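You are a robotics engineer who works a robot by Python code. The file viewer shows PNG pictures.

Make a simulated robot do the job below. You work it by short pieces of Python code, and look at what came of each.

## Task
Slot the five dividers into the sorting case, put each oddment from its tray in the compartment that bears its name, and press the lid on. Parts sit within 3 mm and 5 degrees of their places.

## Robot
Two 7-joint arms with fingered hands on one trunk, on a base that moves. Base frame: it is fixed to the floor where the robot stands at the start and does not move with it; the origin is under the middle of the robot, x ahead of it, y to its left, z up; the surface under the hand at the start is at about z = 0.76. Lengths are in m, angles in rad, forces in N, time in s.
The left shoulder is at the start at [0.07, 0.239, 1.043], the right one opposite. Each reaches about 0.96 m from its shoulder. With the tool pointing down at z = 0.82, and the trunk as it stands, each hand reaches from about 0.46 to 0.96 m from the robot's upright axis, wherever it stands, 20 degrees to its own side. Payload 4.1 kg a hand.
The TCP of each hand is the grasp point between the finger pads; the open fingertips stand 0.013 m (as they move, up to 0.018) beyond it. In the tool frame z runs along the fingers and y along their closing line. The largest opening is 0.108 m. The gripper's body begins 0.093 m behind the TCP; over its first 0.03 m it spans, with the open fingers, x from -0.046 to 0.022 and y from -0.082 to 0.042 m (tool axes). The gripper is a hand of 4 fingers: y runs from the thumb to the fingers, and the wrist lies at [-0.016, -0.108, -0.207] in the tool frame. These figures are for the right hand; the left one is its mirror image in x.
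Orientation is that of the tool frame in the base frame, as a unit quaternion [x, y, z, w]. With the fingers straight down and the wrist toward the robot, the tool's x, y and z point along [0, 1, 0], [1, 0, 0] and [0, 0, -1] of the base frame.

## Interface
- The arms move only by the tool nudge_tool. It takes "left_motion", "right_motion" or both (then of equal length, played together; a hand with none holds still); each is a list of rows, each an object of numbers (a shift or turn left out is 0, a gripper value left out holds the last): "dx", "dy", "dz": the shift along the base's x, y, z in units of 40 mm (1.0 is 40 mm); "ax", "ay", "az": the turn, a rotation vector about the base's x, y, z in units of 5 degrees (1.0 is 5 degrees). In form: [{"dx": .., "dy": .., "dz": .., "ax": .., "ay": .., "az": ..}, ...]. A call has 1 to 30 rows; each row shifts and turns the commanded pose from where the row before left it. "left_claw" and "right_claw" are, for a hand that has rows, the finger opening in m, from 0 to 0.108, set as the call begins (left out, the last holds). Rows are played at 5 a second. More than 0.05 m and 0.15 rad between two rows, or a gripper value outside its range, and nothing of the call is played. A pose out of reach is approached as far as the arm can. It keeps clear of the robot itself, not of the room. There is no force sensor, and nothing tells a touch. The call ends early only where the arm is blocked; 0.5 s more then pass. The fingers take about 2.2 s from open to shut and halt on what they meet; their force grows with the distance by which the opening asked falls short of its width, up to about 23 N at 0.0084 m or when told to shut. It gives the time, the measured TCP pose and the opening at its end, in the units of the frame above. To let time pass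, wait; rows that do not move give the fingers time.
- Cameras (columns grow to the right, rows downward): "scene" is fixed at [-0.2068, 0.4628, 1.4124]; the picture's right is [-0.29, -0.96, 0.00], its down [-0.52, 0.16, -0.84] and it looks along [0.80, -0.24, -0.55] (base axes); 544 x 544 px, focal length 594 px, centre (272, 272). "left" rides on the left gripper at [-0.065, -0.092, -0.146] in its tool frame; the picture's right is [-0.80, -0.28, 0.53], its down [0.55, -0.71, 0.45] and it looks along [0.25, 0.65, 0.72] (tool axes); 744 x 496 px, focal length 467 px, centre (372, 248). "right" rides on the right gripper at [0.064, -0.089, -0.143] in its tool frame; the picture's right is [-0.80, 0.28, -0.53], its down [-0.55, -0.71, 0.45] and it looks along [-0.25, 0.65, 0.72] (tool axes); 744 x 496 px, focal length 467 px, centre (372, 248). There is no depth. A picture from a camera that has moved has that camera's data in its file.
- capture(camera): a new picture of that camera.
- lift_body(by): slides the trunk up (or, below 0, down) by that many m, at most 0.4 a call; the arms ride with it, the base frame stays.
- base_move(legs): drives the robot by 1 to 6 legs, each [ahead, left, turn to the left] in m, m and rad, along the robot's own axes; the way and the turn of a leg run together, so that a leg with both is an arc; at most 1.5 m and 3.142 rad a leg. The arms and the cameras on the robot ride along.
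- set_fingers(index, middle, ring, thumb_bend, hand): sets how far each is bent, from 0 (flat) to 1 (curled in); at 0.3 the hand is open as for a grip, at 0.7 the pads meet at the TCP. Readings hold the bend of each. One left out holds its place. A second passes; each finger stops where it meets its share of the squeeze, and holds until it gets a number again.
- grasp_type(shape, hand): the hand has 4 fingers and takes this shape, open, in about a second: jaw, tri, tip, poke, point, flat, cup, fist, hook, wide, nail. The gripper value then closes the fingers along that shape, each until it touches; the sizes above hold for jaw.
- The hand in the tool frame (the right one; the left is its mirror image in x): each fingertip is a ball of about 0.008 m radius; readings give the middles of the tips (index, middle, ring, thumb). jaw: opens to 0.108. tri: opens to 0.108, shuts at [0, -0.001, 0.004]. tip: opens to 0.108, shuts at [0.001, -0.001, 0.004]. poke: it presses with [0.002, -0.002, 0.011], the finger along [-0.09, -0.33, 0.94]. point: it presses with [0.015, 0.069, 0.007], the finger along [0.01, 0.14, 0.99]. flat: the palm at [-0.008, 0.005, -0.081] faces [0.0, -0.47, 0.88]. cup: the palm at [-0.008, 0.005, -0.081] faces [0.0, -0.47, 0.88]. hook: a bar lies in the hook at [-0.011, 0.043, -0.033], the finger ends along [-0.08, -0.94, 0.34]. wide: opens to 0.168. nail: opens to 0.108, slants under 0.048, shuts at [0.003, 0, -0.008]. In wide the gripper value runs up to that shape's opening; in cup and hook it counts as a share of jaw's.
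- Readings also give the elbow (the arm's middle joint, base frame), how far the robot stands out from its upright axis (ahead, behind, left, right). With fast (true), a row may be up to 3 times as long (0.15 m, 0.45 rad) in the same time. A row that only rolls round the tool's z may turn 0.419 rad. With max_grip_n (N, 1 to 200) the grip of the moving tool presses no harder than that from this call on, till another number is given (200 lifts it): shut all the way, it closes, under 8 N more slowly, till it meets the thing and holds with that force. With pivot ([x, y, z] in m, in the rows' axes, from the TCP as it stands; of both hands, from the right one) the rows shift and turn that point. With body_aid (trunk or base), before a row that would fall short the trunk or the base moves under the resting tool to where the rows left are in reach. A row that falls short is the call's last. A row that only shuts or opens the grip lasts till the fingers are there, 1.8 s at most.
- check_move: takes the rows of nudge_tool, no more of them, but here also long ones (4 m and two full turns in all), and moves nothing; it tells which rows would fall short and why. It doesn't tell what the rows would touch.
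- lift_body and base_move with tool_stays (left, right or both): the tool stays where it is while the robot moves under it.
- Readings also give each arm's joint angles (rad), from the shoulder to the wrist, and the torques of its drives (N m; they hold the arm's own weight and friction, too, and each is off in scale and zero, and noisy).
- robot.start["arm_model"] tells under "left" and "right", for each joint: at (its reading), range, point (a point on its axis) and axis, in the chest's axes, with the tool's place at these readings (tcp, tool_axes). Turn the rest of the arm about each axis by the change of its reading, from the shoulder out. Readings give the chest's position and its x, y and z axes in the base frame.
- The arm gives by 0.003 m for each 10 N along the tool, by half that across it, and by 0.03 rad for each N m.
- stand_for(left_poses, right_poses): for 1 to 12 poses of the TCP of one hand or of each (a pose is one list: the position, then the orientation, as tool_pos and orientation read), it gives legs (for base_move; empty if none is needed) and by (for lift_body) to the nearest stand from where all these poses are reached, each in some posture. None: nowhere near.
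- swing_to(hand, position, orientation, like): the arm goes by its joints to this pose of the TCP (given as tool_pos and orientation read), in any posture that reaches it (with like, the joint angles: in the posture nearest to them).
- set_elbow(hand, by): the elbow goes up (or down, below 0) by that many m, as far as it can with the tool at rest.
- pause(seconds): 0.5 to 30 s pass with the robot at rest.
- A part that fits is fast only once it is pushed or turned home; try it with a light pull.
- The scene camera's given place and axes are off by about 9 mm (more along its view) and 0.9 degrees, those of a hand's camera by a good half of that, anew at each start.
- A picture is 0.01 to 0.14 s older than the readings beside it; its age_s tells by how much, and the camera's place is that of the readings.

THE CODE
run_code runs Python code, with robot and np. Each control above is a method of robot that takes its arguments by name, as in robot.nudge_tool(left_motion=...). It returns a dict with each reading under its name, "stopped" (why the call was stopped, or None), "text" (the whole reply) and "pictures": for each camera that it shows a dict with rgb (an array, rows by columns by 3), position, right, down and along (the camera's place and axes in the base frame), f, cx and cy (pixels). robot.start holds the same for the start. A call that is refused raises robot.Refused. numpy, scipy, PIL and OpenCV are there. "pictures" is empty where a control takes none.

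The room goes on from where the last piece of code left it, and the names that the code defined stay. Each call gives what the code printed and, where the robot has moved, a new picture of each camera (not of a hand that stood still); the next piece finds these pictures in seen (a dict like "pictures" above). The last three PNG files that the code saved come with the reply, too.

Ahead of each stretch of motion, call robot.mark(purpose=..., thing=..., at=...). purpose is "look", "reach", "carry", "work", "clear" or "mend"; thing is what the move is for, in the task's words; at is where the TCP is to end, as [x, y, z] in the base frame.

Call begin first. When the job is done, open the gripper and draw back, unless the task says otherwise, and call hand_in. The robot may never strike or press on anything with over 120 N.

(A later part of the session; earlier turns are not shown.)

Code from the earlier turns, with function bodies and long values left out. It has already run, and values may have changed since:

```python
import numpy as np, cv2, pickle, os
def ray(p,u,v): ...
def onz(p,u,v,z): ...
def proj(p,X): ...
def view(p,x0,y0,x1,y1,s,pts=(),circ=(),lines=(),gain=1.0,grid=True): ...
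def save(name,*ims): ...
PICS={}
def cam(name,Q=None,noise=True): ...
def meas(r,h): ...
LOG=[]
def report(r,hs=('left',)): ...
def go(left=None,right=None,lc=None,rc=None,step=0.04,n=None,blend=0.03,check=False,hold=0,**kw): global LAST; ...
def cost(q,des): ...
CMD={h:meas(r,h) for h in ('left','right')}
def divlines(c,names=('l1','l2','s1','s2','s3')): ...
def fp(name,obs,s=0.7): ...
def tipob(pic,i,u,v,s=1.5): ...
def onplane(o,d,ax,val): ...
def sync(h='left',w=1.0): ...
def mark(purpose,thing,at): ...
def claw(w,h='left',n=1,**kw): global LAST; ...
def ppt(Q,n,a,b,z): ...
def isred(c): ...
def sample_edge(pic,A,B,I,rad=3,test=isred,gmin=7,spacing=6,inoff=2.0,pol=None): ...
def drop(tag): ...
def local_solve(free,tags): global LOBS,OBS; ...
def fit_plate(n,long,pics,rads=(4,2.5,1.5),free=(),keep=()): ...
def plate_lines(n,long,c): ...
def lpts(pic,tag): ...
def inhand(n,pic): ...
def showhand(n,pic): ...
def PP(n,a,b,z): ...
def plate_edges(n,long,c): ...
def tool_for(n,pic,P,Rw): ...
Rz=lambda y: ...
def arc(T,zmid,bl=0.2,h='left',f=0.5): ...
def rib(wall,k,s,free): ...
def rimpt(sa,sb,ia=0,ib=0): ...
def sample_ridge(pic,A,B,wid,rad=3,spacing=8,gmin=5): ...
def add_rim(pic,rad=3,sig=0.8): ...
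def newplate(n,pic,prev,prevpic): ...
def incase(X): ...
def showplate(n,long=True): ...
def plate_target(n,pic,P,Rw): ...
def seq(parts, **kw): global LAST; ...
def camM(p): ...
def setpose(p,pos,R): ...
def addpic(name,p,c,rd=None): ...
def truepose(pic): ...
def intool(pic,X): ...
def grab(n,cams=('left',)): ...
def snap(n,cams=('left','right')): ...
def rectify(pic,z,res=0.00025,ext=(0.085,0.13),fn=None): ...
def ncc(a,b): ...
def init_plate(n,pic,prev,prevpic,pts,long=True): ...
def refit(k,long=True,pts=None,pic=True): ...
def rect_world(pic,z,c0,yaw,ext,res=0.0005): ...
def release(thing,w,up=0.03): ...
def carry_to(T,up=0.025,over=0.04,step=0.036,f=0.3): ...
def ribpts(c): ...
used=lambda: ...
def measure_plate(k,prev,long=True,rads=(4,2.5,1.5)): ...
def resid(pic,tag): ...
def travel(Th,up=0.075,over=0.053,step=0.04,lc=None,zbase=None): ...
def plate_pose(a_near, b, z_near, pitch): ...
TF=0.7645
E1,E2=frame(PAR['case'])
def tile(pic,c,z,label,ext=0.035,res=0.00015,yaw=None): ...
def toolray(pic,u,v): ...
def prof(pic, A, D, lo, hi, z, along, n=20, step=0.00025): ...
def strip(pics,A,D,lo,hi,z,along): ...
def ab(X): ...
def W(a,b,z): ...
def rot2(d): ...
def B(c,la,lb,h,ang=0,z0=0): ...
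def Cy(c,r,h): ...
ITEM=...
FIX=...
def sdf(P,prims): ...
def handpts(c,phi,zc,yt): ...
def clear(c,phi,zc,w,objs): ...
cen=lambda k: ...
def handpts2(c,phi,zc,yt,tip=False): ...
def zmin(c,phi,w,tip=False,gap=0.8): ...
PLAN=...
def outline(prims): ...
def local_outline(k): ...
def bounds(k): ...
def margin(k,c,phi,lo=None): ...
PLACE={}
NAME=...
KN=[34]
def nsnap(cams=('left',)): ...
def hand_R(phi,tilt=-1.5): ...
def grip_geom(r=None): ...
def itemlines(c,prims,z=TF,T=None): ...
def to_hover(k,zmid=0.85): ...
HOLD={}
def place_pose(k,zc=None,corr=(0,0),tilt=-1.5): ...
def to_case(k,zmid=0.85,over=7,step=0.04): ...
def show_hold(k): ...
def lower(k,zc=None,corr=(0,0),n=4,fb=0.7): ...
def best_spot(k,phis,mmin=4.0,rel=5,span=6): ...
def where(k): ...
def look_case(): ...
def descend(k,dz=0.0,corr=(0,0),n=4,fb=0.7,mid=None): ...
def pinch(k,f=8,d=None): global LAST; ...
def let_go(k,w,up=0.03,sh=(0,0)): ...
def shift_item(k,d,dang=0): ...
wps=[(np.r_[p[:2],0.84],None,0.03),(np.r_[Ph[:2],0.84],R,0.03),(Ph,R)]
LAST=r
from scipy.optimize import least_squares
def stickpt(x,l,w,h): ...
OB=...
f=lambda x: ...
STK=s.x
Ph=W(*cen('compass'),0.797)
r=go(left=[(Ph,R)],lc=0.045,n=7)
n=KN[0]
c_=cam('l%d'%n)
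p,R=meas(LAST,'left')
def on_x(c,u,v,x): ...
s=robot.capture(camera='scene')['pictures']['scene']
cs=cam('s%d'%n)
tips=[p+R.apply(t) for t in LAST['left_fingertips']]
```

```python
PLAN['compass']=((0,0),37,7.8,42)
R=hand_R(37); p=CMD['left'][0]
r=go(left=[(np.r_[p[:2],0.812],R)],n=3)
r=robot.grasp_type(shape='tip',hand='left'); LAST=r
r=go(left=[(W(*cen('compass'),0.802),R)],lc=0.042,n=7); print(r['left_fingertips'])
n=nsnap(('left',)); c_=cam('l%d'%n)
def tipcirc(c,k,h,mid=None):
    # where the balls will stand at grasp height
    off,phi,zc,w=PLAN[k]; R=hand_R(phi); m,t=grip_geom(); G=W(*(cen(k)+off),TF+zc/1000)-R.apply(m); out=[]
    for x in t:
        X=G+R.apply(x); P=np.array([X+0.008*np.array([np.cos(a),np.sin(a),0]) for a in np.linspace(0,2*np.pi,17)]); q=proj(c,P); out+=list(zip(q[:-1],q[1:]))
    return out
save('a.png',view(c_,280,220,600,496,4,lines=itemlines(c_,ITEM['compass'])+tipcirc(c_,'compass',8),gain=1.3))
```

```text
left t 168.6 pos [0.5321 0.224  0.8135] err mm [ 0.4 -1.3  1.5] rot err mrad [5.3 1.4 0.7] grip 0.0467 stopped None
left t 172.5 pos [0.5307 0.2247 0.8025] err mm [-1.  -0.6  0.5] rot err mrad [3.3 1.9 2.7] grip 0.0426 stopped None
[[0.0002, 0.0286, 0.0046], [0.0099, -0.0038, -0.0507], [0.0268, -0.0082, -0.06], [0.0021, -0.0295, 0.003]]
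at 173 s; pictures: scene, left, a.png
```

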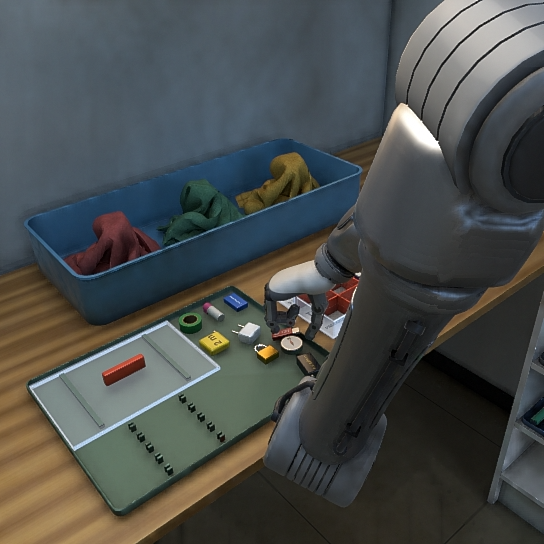

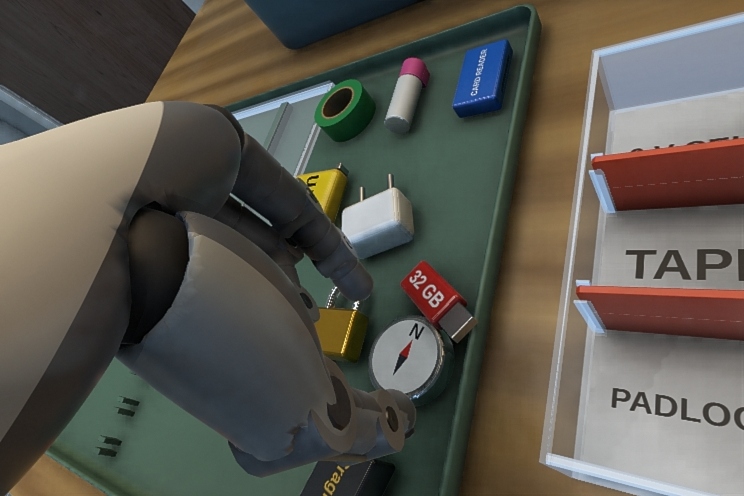

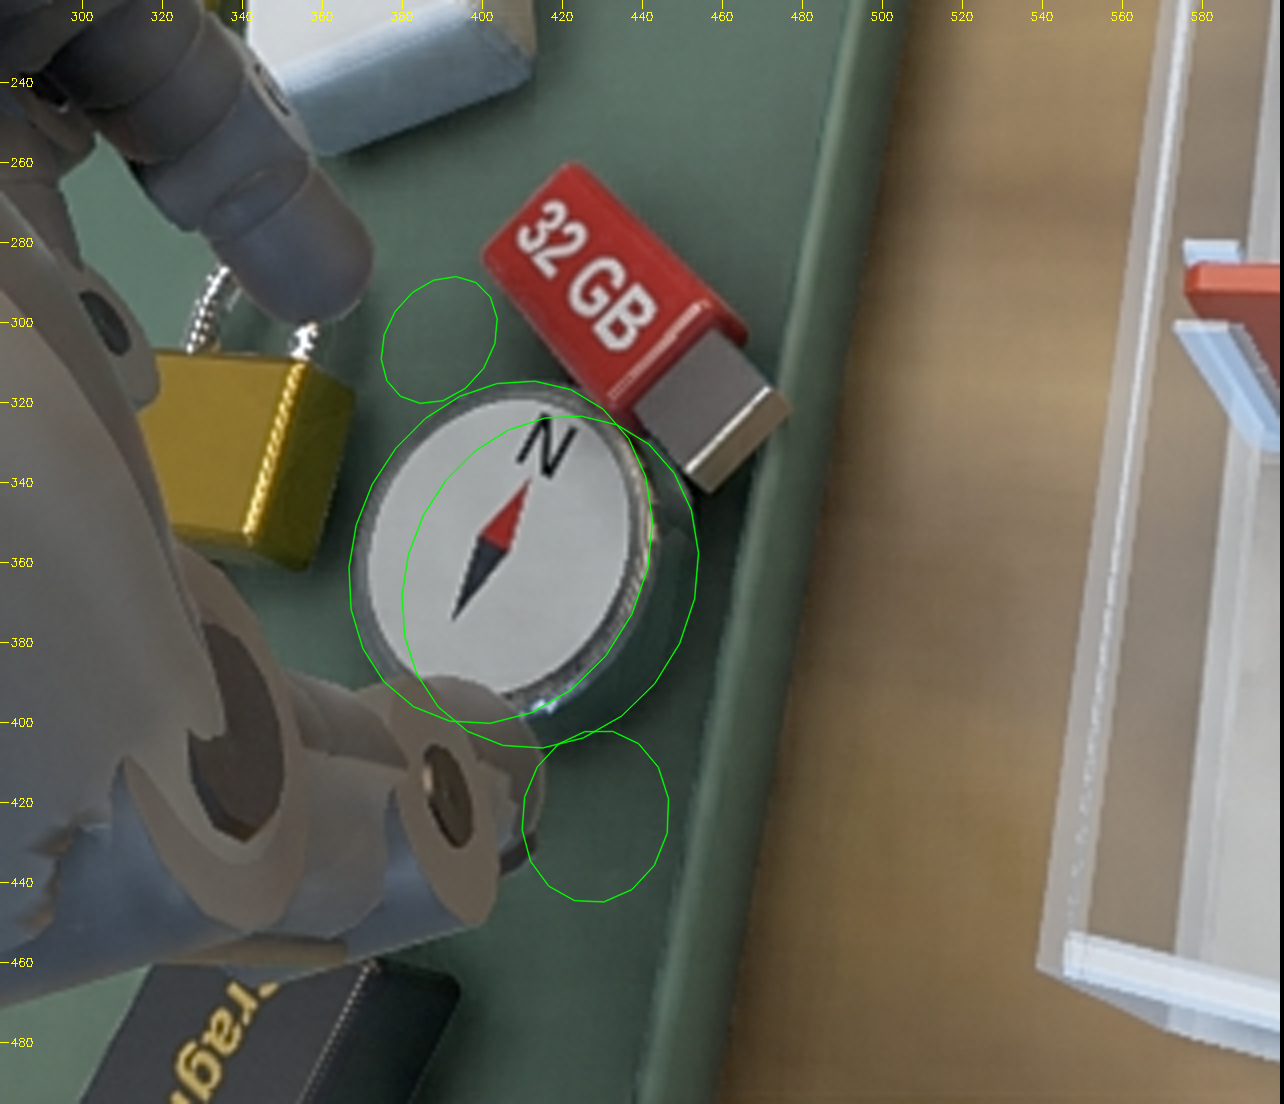

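```python
print(LAST['left_joint torques'])
d=descend('compass',dz=-0.0008,mid=[0.0007,-0.0008,0.0038],corr=(0.2,0.0)); print(LAST['left_joint torques'],LAST['left_fingertips'])
n=nsnap(('left','right')); c_=cam('l%d'%n)
save('a.png',view(c_,280,220,600,496,3,lines=itemlines(c_,ITEM['compass']),gain=1.3),view(cam('r%d'%n),0,0,130,100,7,gain=1.5))
```

```text
[11.26, 4.02, 5.27, 9.61, -0.76, 0.15, 0.5]
left t 173.6 pos [0.5313 0.2267 0.7771] err mm [-2.2  0.6  2. ] rot err mrad [1.4 2.5 0.7] grip 0.0426 stopped None
pinch off by [-1.   1.6] height 8.8
[9.0, 4.01, 4.66, 8.95, -0.36, 0.16, 0.49] [[0.0002, 0.0286, 0.0046], [0.0099, -0.0038, -0.0507], [0.0268, -0.0082, -0.06], [0.0018, -0.0289, 0.0033]]
at 174 s; pictures: scene, left, a.png
```

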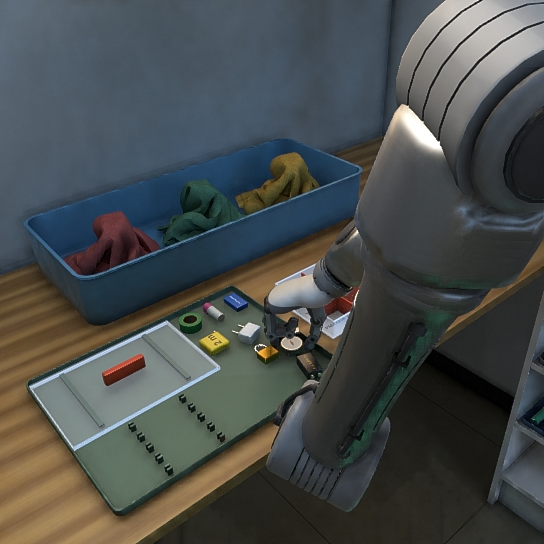

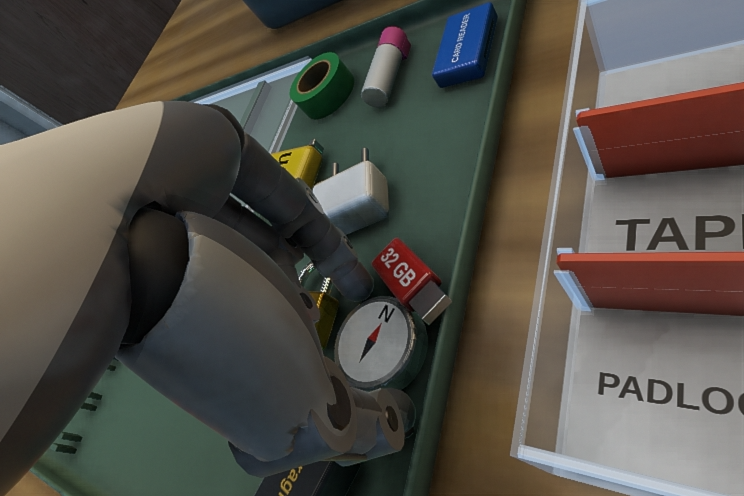

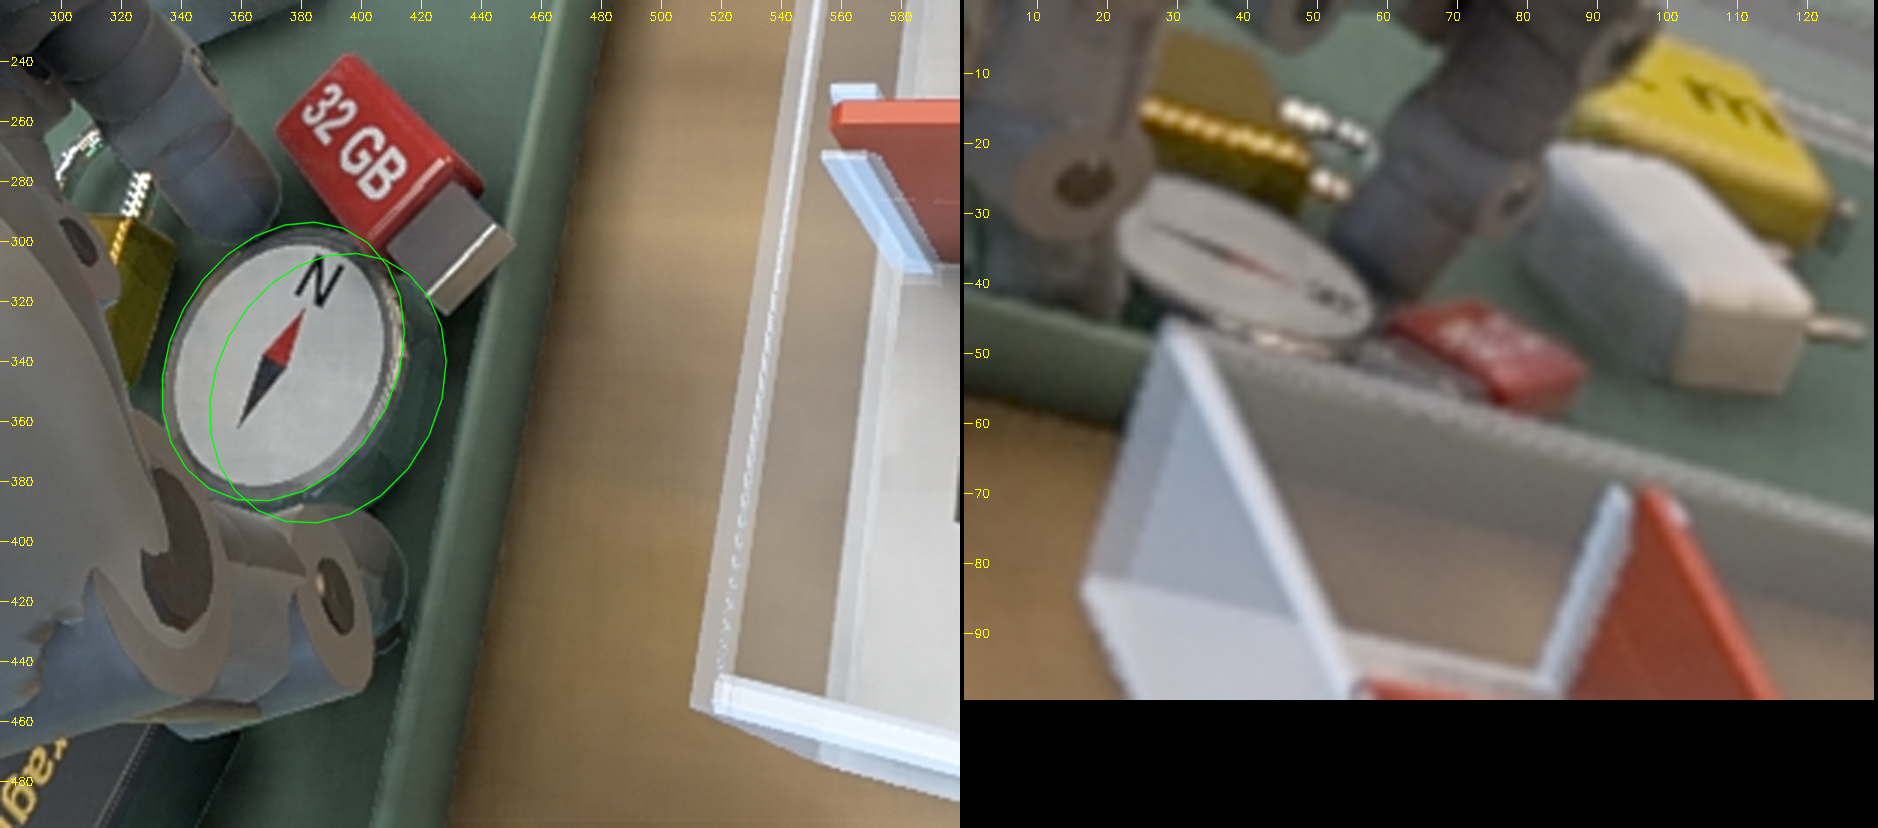

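```python
def centre(k,d,dz=0.0,g=0.9,mid=(0.0007,-0.0008,0.0038),corr=(0,0)):
    p,R=CMD['left']; sh=np.r_[-(d[0]*E1+d[1]*E2)[:2]/1000*g,dz]
    r=go(left=[(p+sh,R)],n=1)
    p,Rm=meas(r,'left'); g_=p+Rm.apply(mid); d=ab(g_)-cen(k)-np.array(PLAN[k][0])-np.array(corr); print('pinch off by',d.round(1),'height',round((g_[2]-TF)*1000,1),r['left_joint torques']); return d
d=centre('compass',d,dz=0.001,g=0.7)
u,v=rot2(37); print('across',d@v)
if abs(d@v)<1.2: pinch('compass')
```

```text
left t 174.2 pos [0.5349 0.2255 0.778 ] err mm [0.3 0.1 1.9] rot err mrad [-0.   4.9  0.7] grip 0.0426 stopped None
pinch off by [ 2. -1.] height 9.7 [10.58, 2.78, 4.55, 9.47, -0.52, 0.16, 0.49]
across -1.9848202308811753
at 174 s; pictures: scene
```

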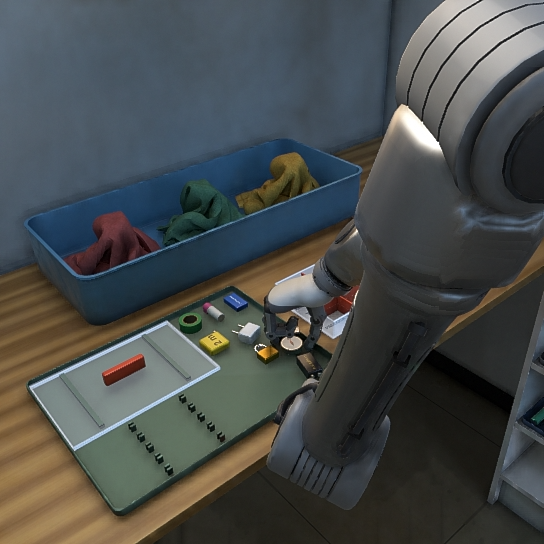

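```python
n=nsnap(('left',)); c_=cam('l%d'%n)
def tool_ray(pic,u,v,z):
    p,R=truepose(pic); o,d=ray(cam(pic),u,v); o=R.inv().apply(o-p); d=R.inv().apply(d); return ((o+d*(z-o[2])/d[2])*1000).round(1)
for m in (n-2,n-1,n):
    im=PICS['l%d'%m]['rgb'].astype(int); 
    msk=((im.min(2)>120)).astype(np.uint8); nl,lab,st,ce=cv2.connectedComponentsWithStats(msk)
    q=proj(cam('l%d'%m),W(*cen('compass'),TF+0.011)); cand=[i for i in range(1,nl) if st[i,4]>1500 and np.linalg.norm(ce[i]-q)<25]
    for i in cand:
        cnt=max(cv2.findContours((lab==i).astype(np.uint8),cv2.RETR_EXTERNAL,cv2.CHAIN_APPROX_NONE)[0],key=len)[:,0]
        P=np.array([ab(onz(cam('l%d'%m),*x,TF+0.011)) for x in cnt]); s=least_squares(lambda x:np.linalg.norm(P-x[:2],axis=1)-x[2],[*P.mean(0),16],loss='soft_l1',f_scale=0.3)
        print(m,s.x.round(1),'in tool',(intool('l%d'%m,W(*s.x[:2],TF+0.011))*1000).round(1))
save('a.png',view(c_,280,220,600,496,3,lines=itemlines(c_,ITEM['compass']),gain=1.3),view(cam('l%d'%(n-1)),280,220,600,496,3,gain=1.3))
```

```text
56 [-48.9 191.3  15.4] in tool [-0.1  0.3 27.4]
57 [-49.7 191.3  15.7] in tool [-0.  -0.8  2.1]
58 [-49.4 187.   11.7] in tool [-0.7 -4.1  2.4]
at 174 s; pictures: a.png
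```

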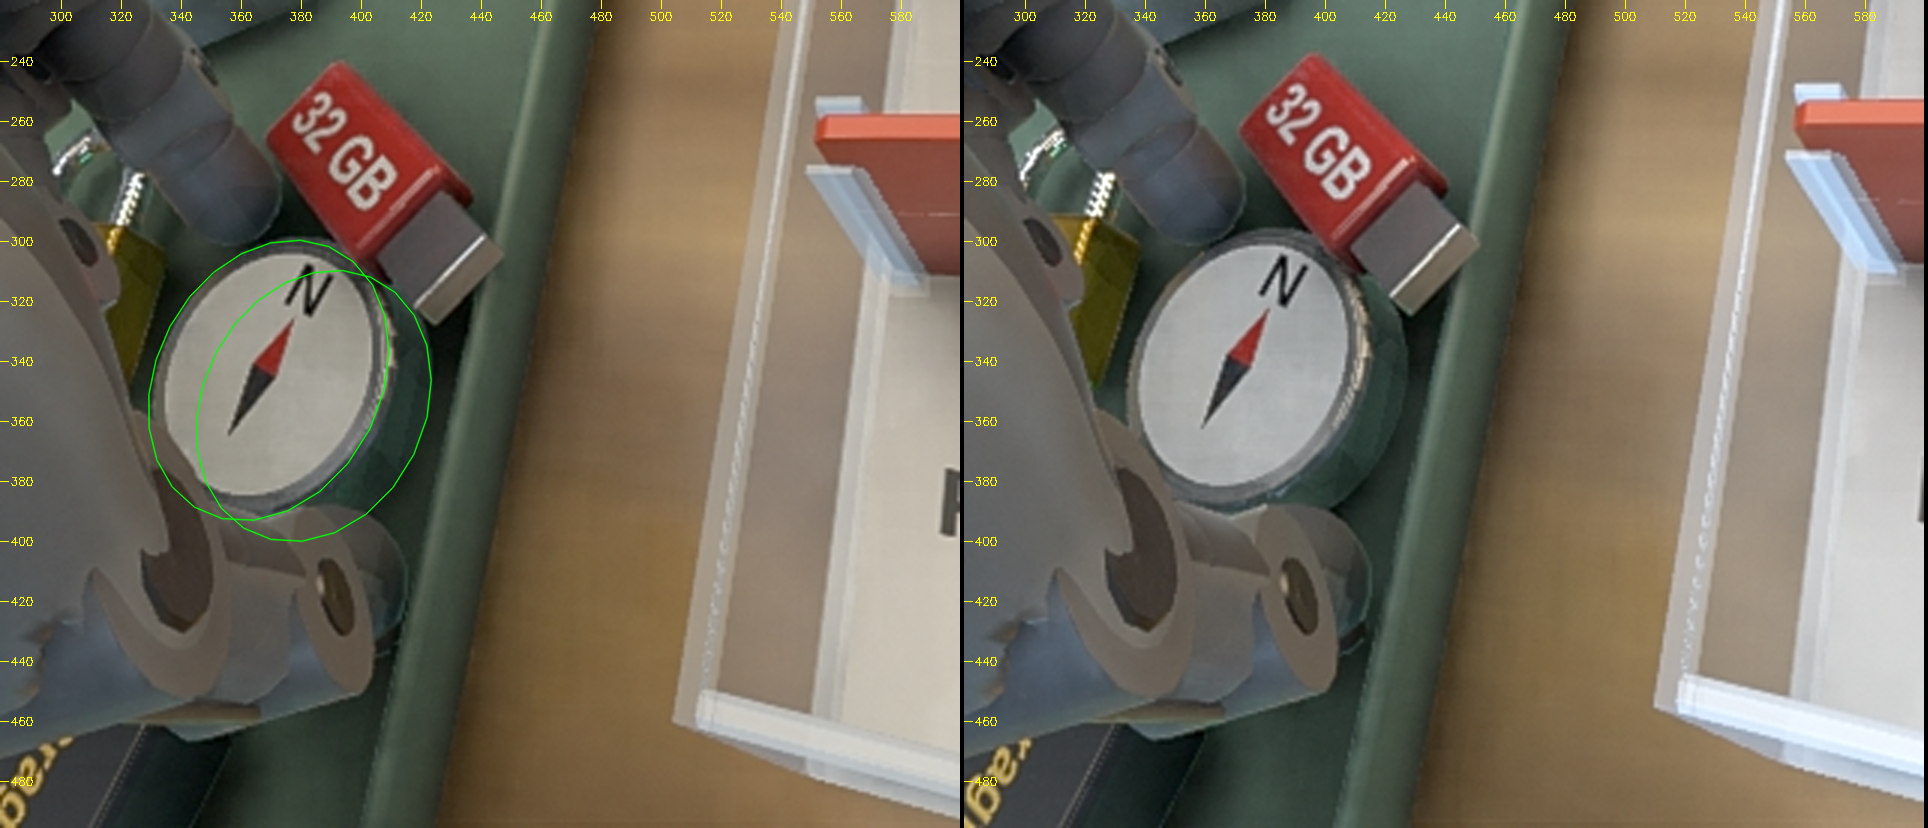

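```python
print(tool_ray('l57',372.5,342,0.0016),tool_ray('l58',368,345.5,0.002))
p,R=CMD['left']; sh=R.apply([0.0007,0,0.0007])
r=robot.nudge_tool(left_motion=[dict(zip(['dx','dy','dz'],map(float,sh/0.04)))]+[{'dx':0.0}]*3,left_claw=0.0,max_grip_n=8); CMD['left']=(p+sh,R); LAST=r; LOG.append(r); report(r); print(r['left_fingertips'],r['left_joint torques'])
n=nsnap(('left','right')); c_=cam('l%d'%n)
save('a.png',view(c_,280,220,600,496,3,lines=itemlines(c_,ITEM['compass']),gain=1.3),view(cam('r%d'%n),0,0,130,100,7,gain=1.5))
```

```text
[-0.5 -2.2  1.6] [ 1.9 -2.2  2. ]
left t 175.4 pos [0.5322 0.2267 0.7763] err mm [-1.8  1.   0.9] rot err mrad [-1.1  1.   2.6] grip 0.0318 stopped None
[[-0.0009, 0.0206, 0.0041], [0.0085, -0.0041, -0.0552], [0.0266, -0.0074, -0.0624], [0.0017, -0.027, 0.0021]] [9.01, 4.28, 4.69, 7.97, -0.63, 0.08, 0.52]
at 175 s; pictures: scene, left, a.png
```

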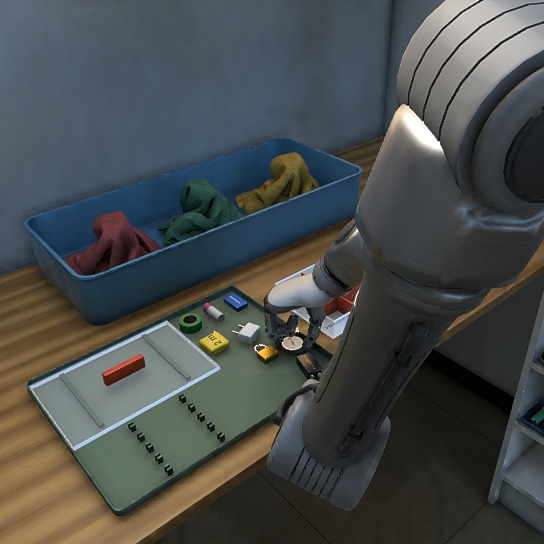

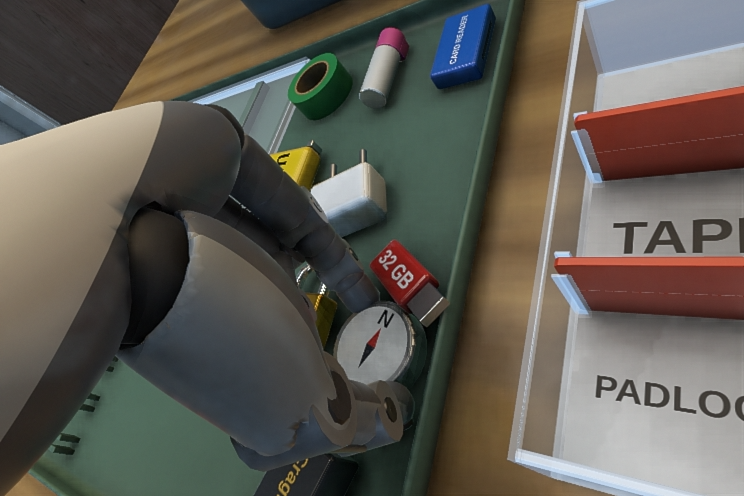

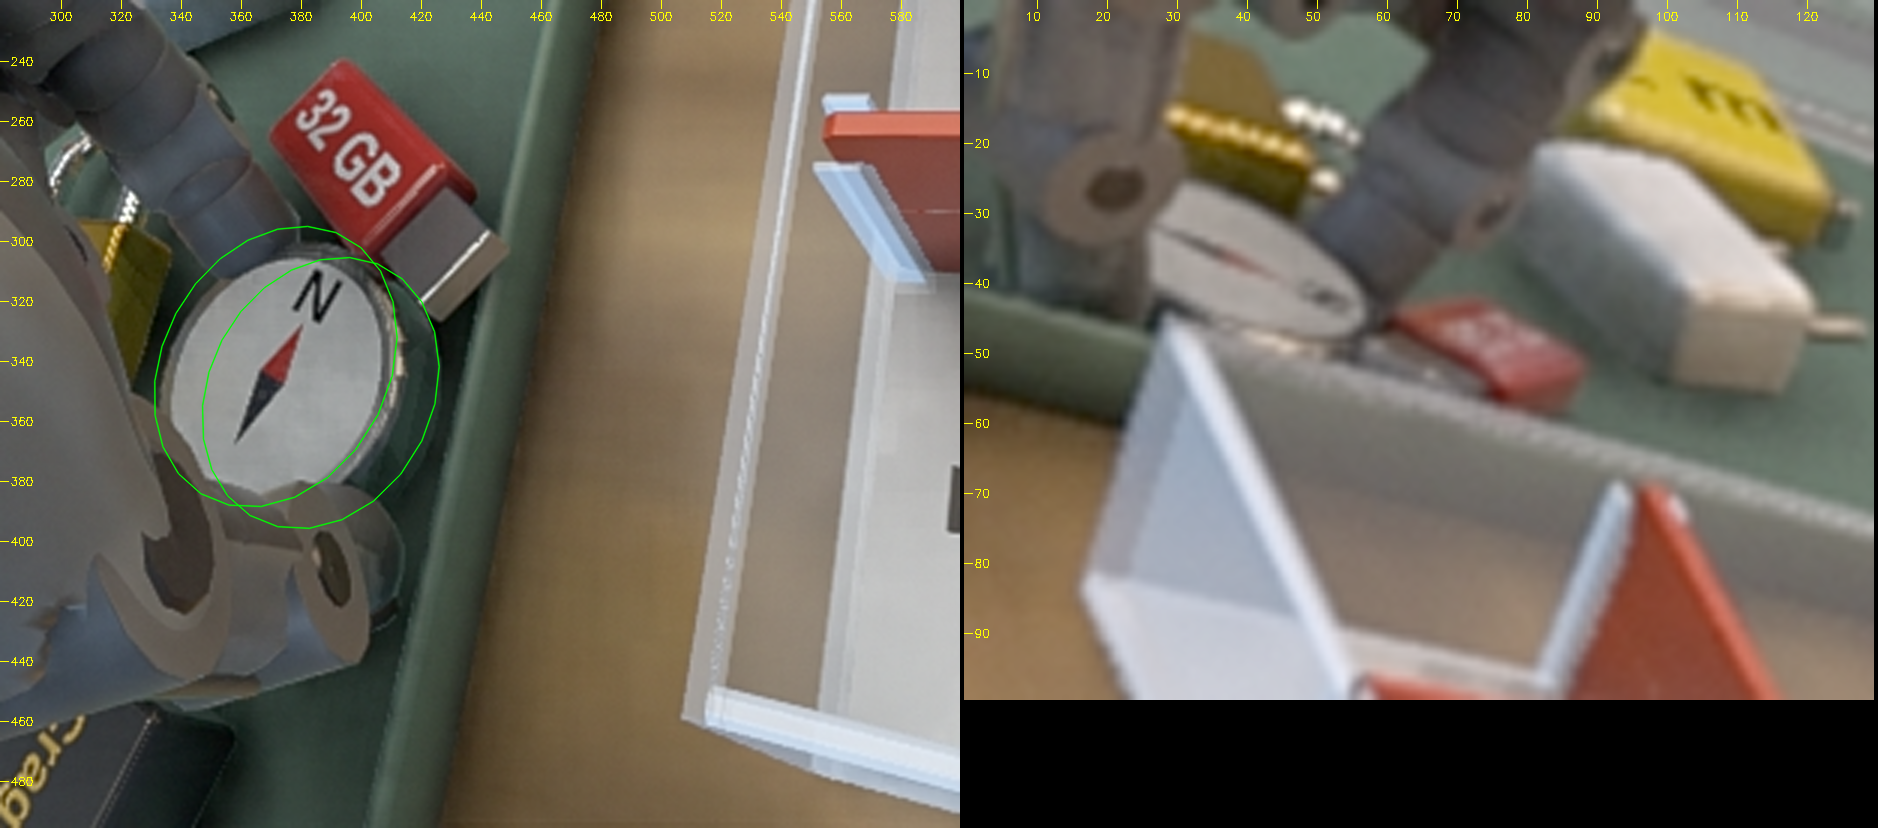

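```python
c=np.array([-50.1,29.9])
print([(phi,zmin(c,phi,36.5,True)) for phi in (40,45,48,50,52,55)])
PLACE['compass']=(50,c,5.7,zmin(c,50,36.5,True))
def lift(k,up=0.03,sh=(0,0),n=4):
    mid,t=grip_geom(); HOLD[k]=dict(mid=mid,grip=meas(LAST,'left'),w=LAST['left_grip_width'],pic='l%d'%KN[0])
    mark('carry',NAME[k],place_pose(k)[0]); p,R=CMD['left']; s=np.r_[(sh[0]*E1+sh[1]*E2)[:2]/1000,0]
    r=go(left=[(p+s*0.6+[0,0,up*0.3],None,0.005),(p+s+[0,0,up],None)],n=n); print(r['left_fingertips'])
    m=nsnap(('left',)); save('a.png',view(cam(HOLD[k]['pic']),300,270,460,420,5,gain=1.3),view(cam('l%d'%m),300,270,460,420,5,gain=1.3))
lift('compass',0.03,sh=(-3,2))
```

```text
[(40, np.float64(44.0)), (45, np.float64(43.0)), (48, np.float64(42.5)), (50, np.float64(41.5)), (52, np.float64(41.0)), (55, np.float64(39.0))]
left t 176.7 pos [0.5298 0.2257 0.807 ] err mm [-0.6 -0.7  1.6] rot err mrad [3.8 3.9 2.7] grip 0.0297 stopped None
[[0.0007, 0.0213, 0.0042], [0.0094, -0.0025, -0.0631], [0.0272, -0.0054, -0.0707], [0.0023, -0.0263, 0.0032]]
at 177 s; pictures: scene, left, a.png
```

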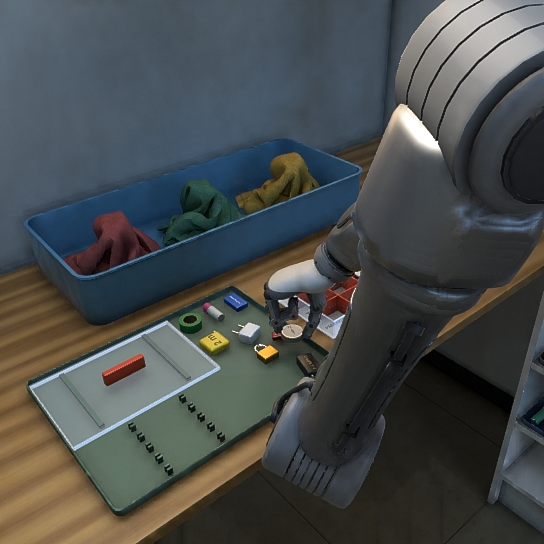

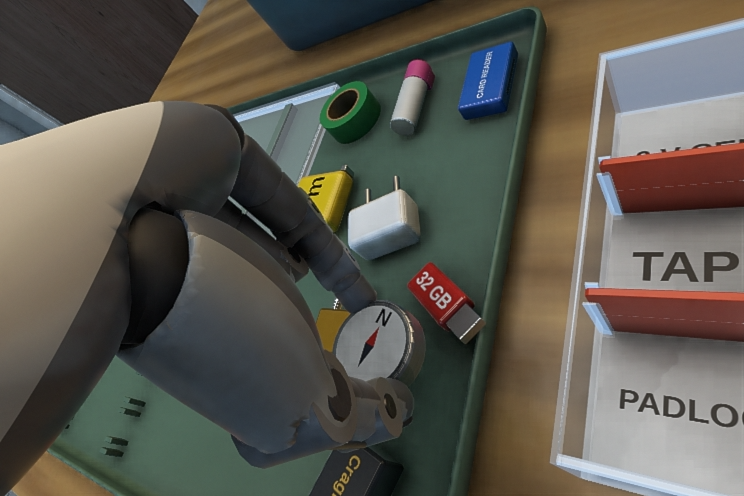

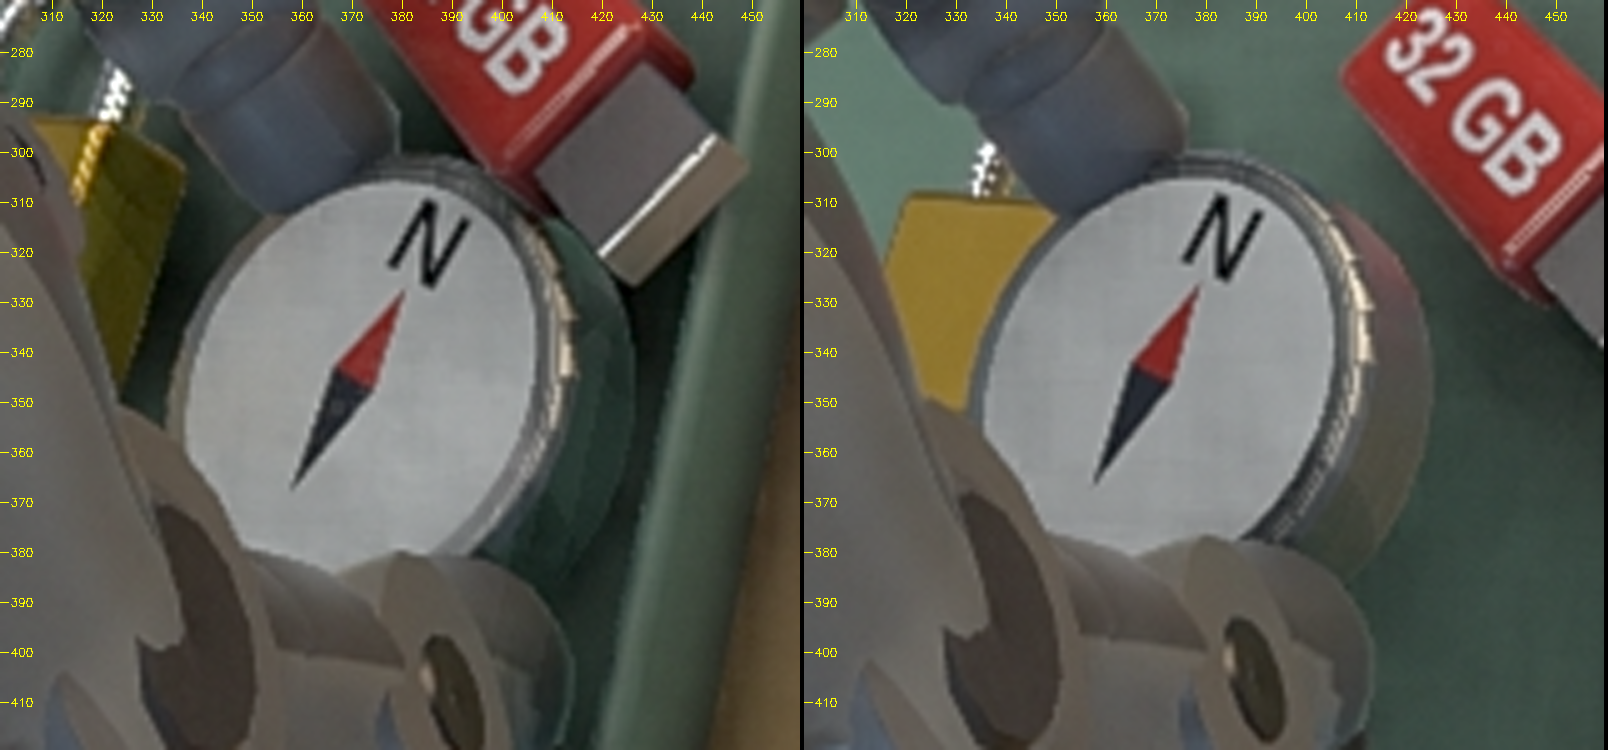

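```python
c=np.array([-50.1,29.9]); print([(phi,zmin(c,phi,36.5,True)) for phi in (55,57,60,63)])
PLACE['compass']=(55,c,5.7,zmin(c,55,36.5,True))
shift_item('compass',-2.0*rot2(37)[0])
def to_case2(k,zmid=0.84,over=7,step=0.04):
    HOLD[k]['mid']=grip_geom()[0]
    p=CMD['left'][0]; zh=max(35.1+PLAN[k][2]+over,PLACE[k][3]+6); Th=place_pose(k,zh)
    wps=[(np.r_[p[:2]+0.1*(Th[0][:2]-p[:2]),zmid],None,0.04),(np.r_[Th[0][:2],zmid],Th[1],0.03),Th]
    r=go(left=wps,step=step); print(r['left_fingertips']); where(k)
    return show_hold(k)
to_case2('compass',zmid=0.835)
```

```text
[(55, np.float64(39.0)), (57, np.float64(39.5)), (60, np.float64(40.0)), (63, np.float64(40.5))]
left t 178.7 pos [0.5945 0.0802 0.8191] err mm [-1.2  1.7 -0.2] rot err mrad [ 1.8 -1.5 -2. ] grip 0.0312 stopped None
[[-0.0004, 0.0223, 0.0046], [0.0094, -0.0025, -0.0631], [0.0272, -0.0054, -0.0707], [0.0023, -0.0263, 0.0032]]
pinch at [-49.8  32. ] want [-50.1  29.9] height over floor 49.5
at 179 s; pictures: scene, left, a.png
```

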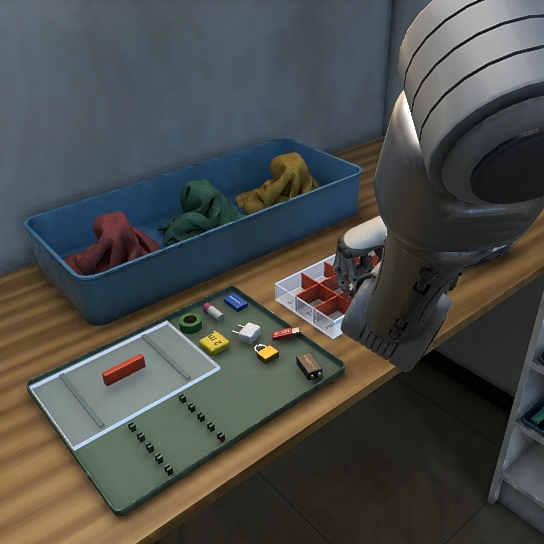

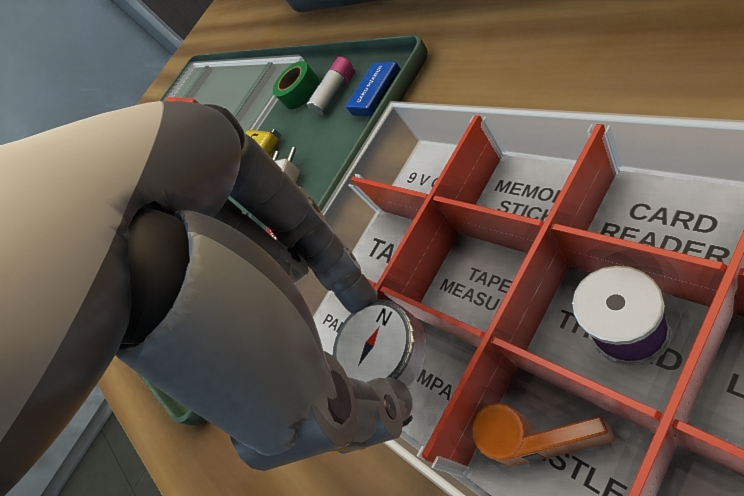

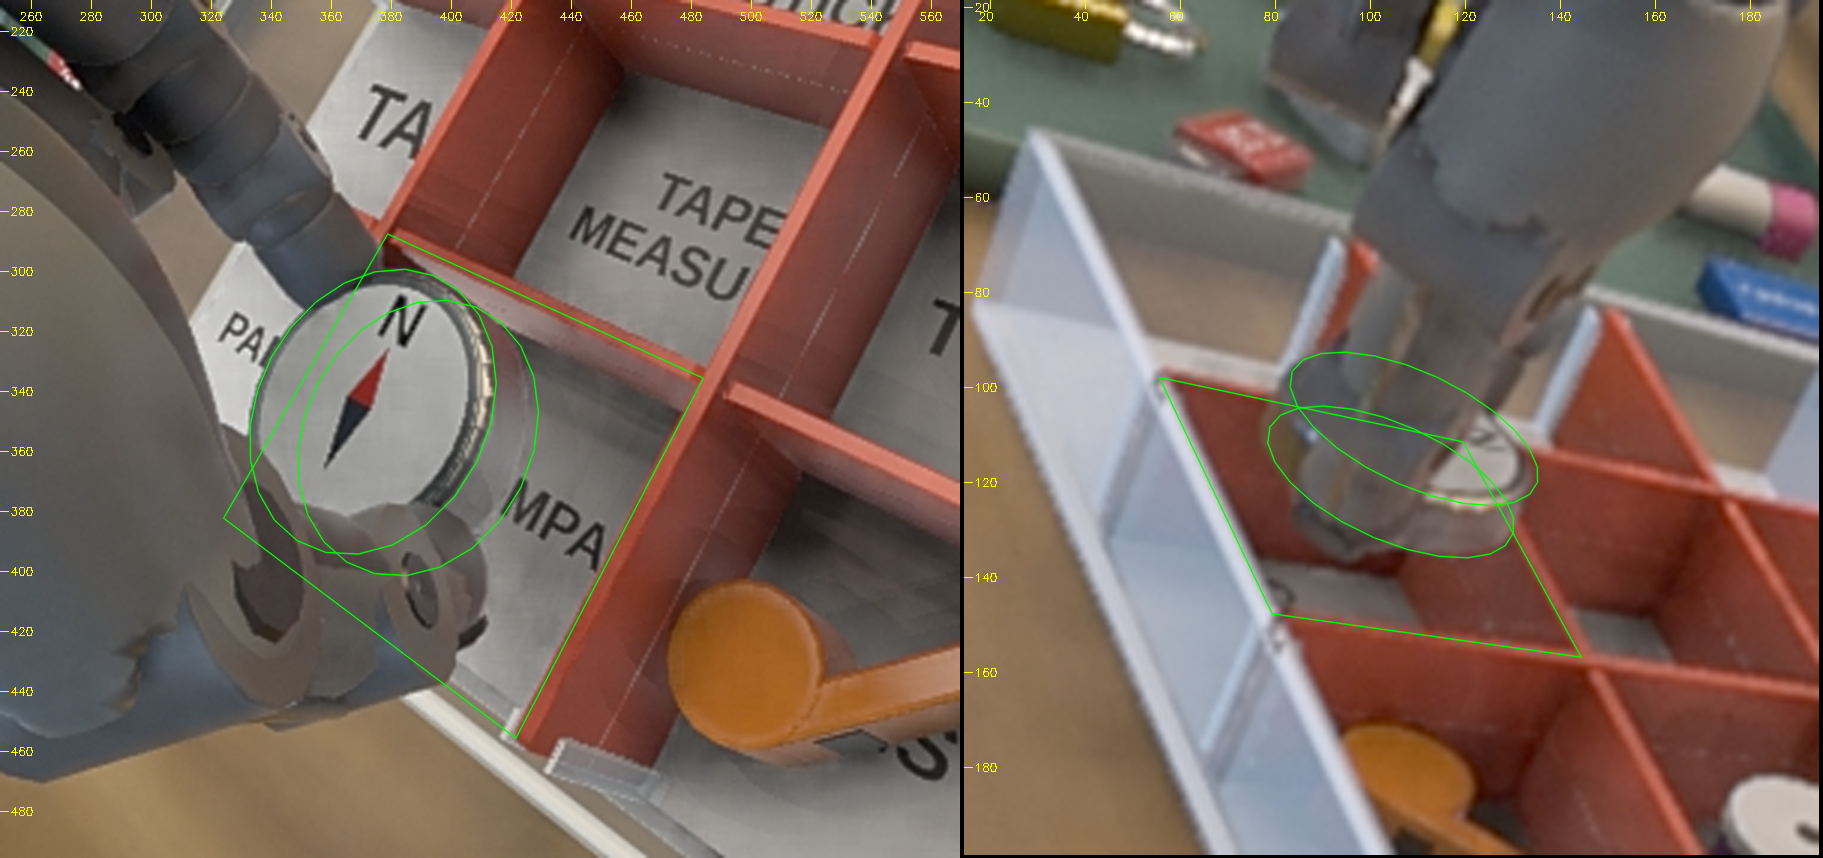

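```python
lower('compass',zc=40,n=3,fb=0.6)
```

```text
left t 179.8 pos [0.5943 0.0784 0.8087] err mm [-1.5  1.3 -0.9] rot err mrad [ 1.8 -1.4 -4. ] grip 0.0307 stopped None
pinch at [-51.3  30.2] height over floor 39.7
[[0.0003, 0.0213, 0.0035], [0.0094, -0.0025, -0.0631], [0.0272, -0.0054, -0.0707], [0.0023, -0.0263, 0.0032]]
at 180 s; pictures: scene, left, a.png
```

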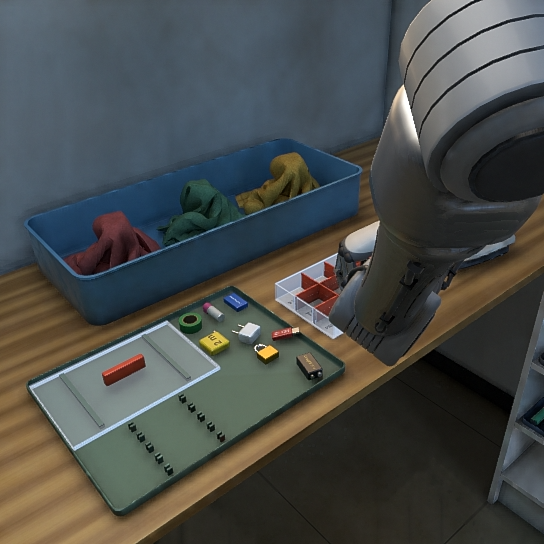

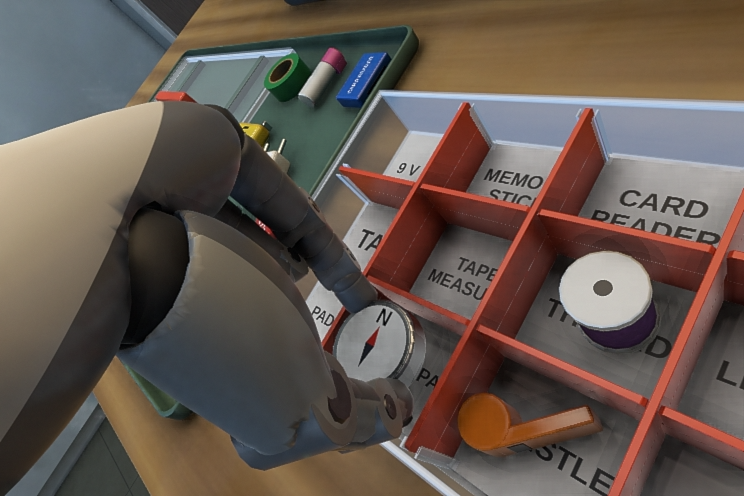

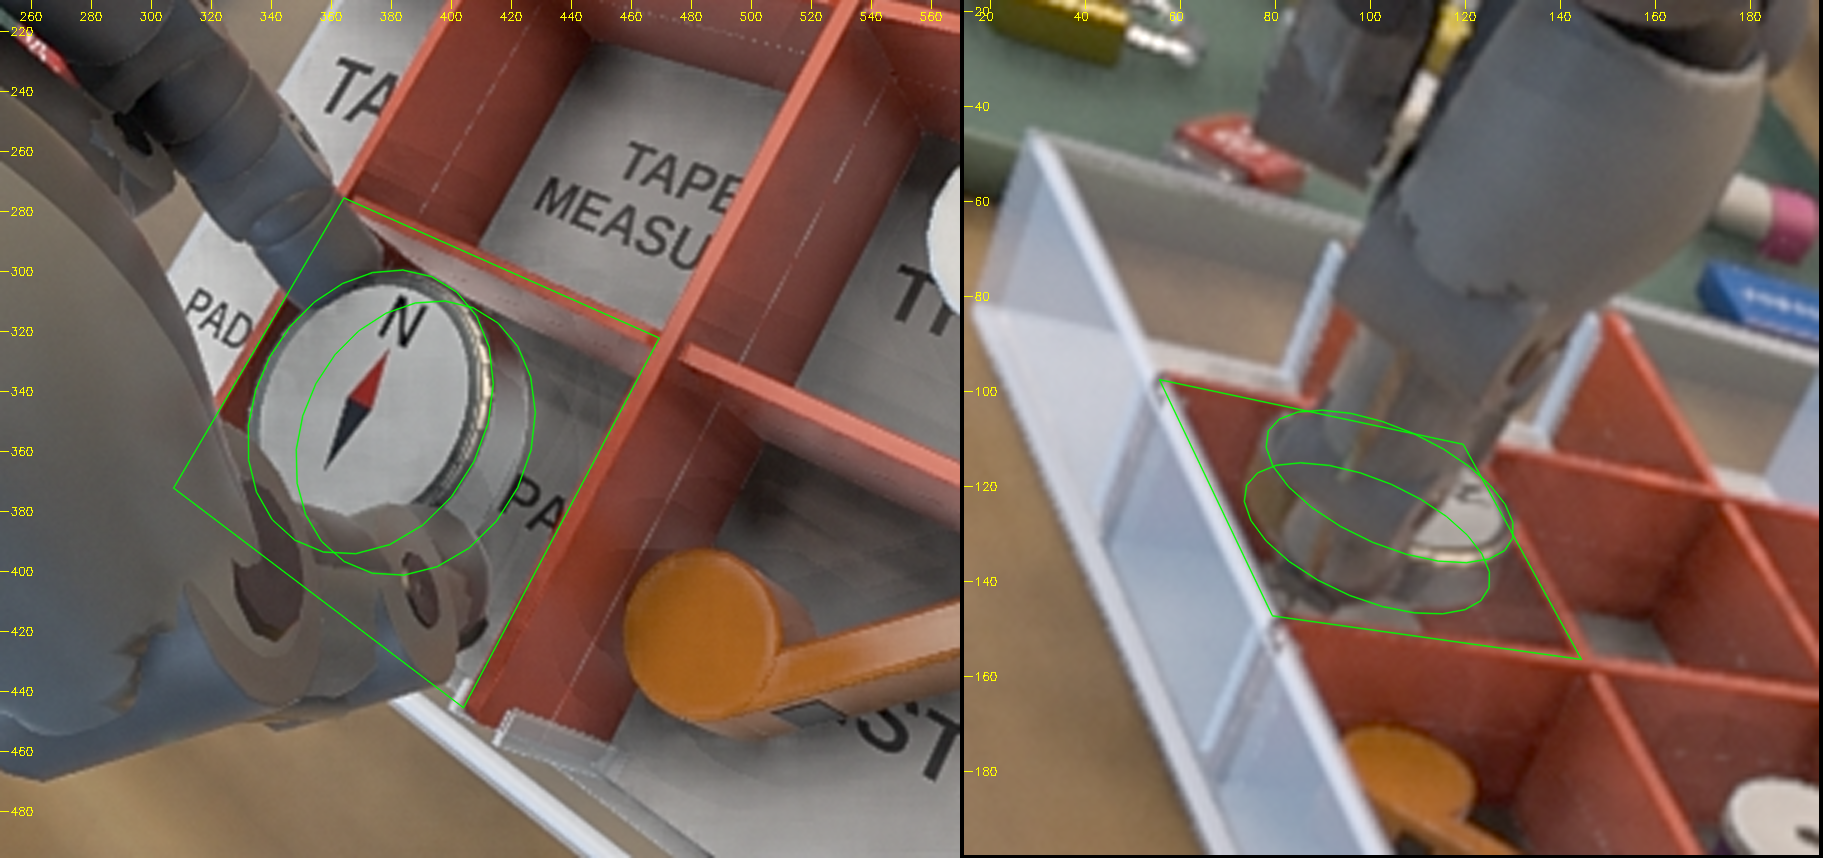

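```python
r=let_go('compass',0.039,0.03,sh=(0.8,0))
look_case()
c6=cam('l60'); 
for l in (16,18,20):
    X=stickpt(STK,l,0,4); c=ab(X); print(l,c.round(1),round((X[2]-TF)*1000,1))
    for phi in (-37,-33):
        Hp=handpts2(c,phi,9,18.5,True); print('   ',phi,{k:round(float((sdf(Hp[:,:3],v)-Hp[:,3]).min()),1) for k,v in dict(rim=FIX['rimR'],plug=ITEM['plug'],padlock=ITEM['padlock']).items()})
q=proj(c6,np.array([W(a,162.16,TF+0.011) for a in (-60,20)]))
SL=[]
for h in (8,):
    P=[stickpt(STK,l,w,h) for l,w in [(0,-8.5),(0,8.5),(36.5,8.5),(36.5,-8.5),(0,-8.5)]]; Q=proj(c6,np.array(P)); SL+=list(zip(Q[:-1],Q[1:]))
save('b.png',view(c6,370,220,530,380,6,lines=SL+[(q[0],q[1])],gain=1.3))
```

```text
left t 182.0 pos [0.5968 0.0788 0.8416] err mm [0.3 1.4 2. ] rot err mrad [ 2.   0.6 -4. ] grip 0.0393 stopped None
[17.37, -4.87, 2.6, 9.86, -0.79, -0.11, 0.53]
16 [-17.  188.3] 7.9
    -37 {'rim': 4.7, 'plug': 26.1, 'padlock': 12.2}
    -33 {'rim': 5.9, 'plug': 24.9, 'padlock': 13.5}
18 [-18.1 186.7] 8.4
    -37 {'rim': 3.3, 'plug': 28.0, 'padlock': 13.7}
    -33 {'rim': 4.4, 'plug': 26.8, 'padlock': 14.9}
20 [-19.3 185.2] 8.9
    -37 {'rim': 1.7, 'plug': 29.9, 'padlock': 15.2}
    -33 {'rim': 2.9, 'plug': 28.6, 'padlock': 16.4}
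at 182 s; pictures: scene, left, a.png, b.png
```

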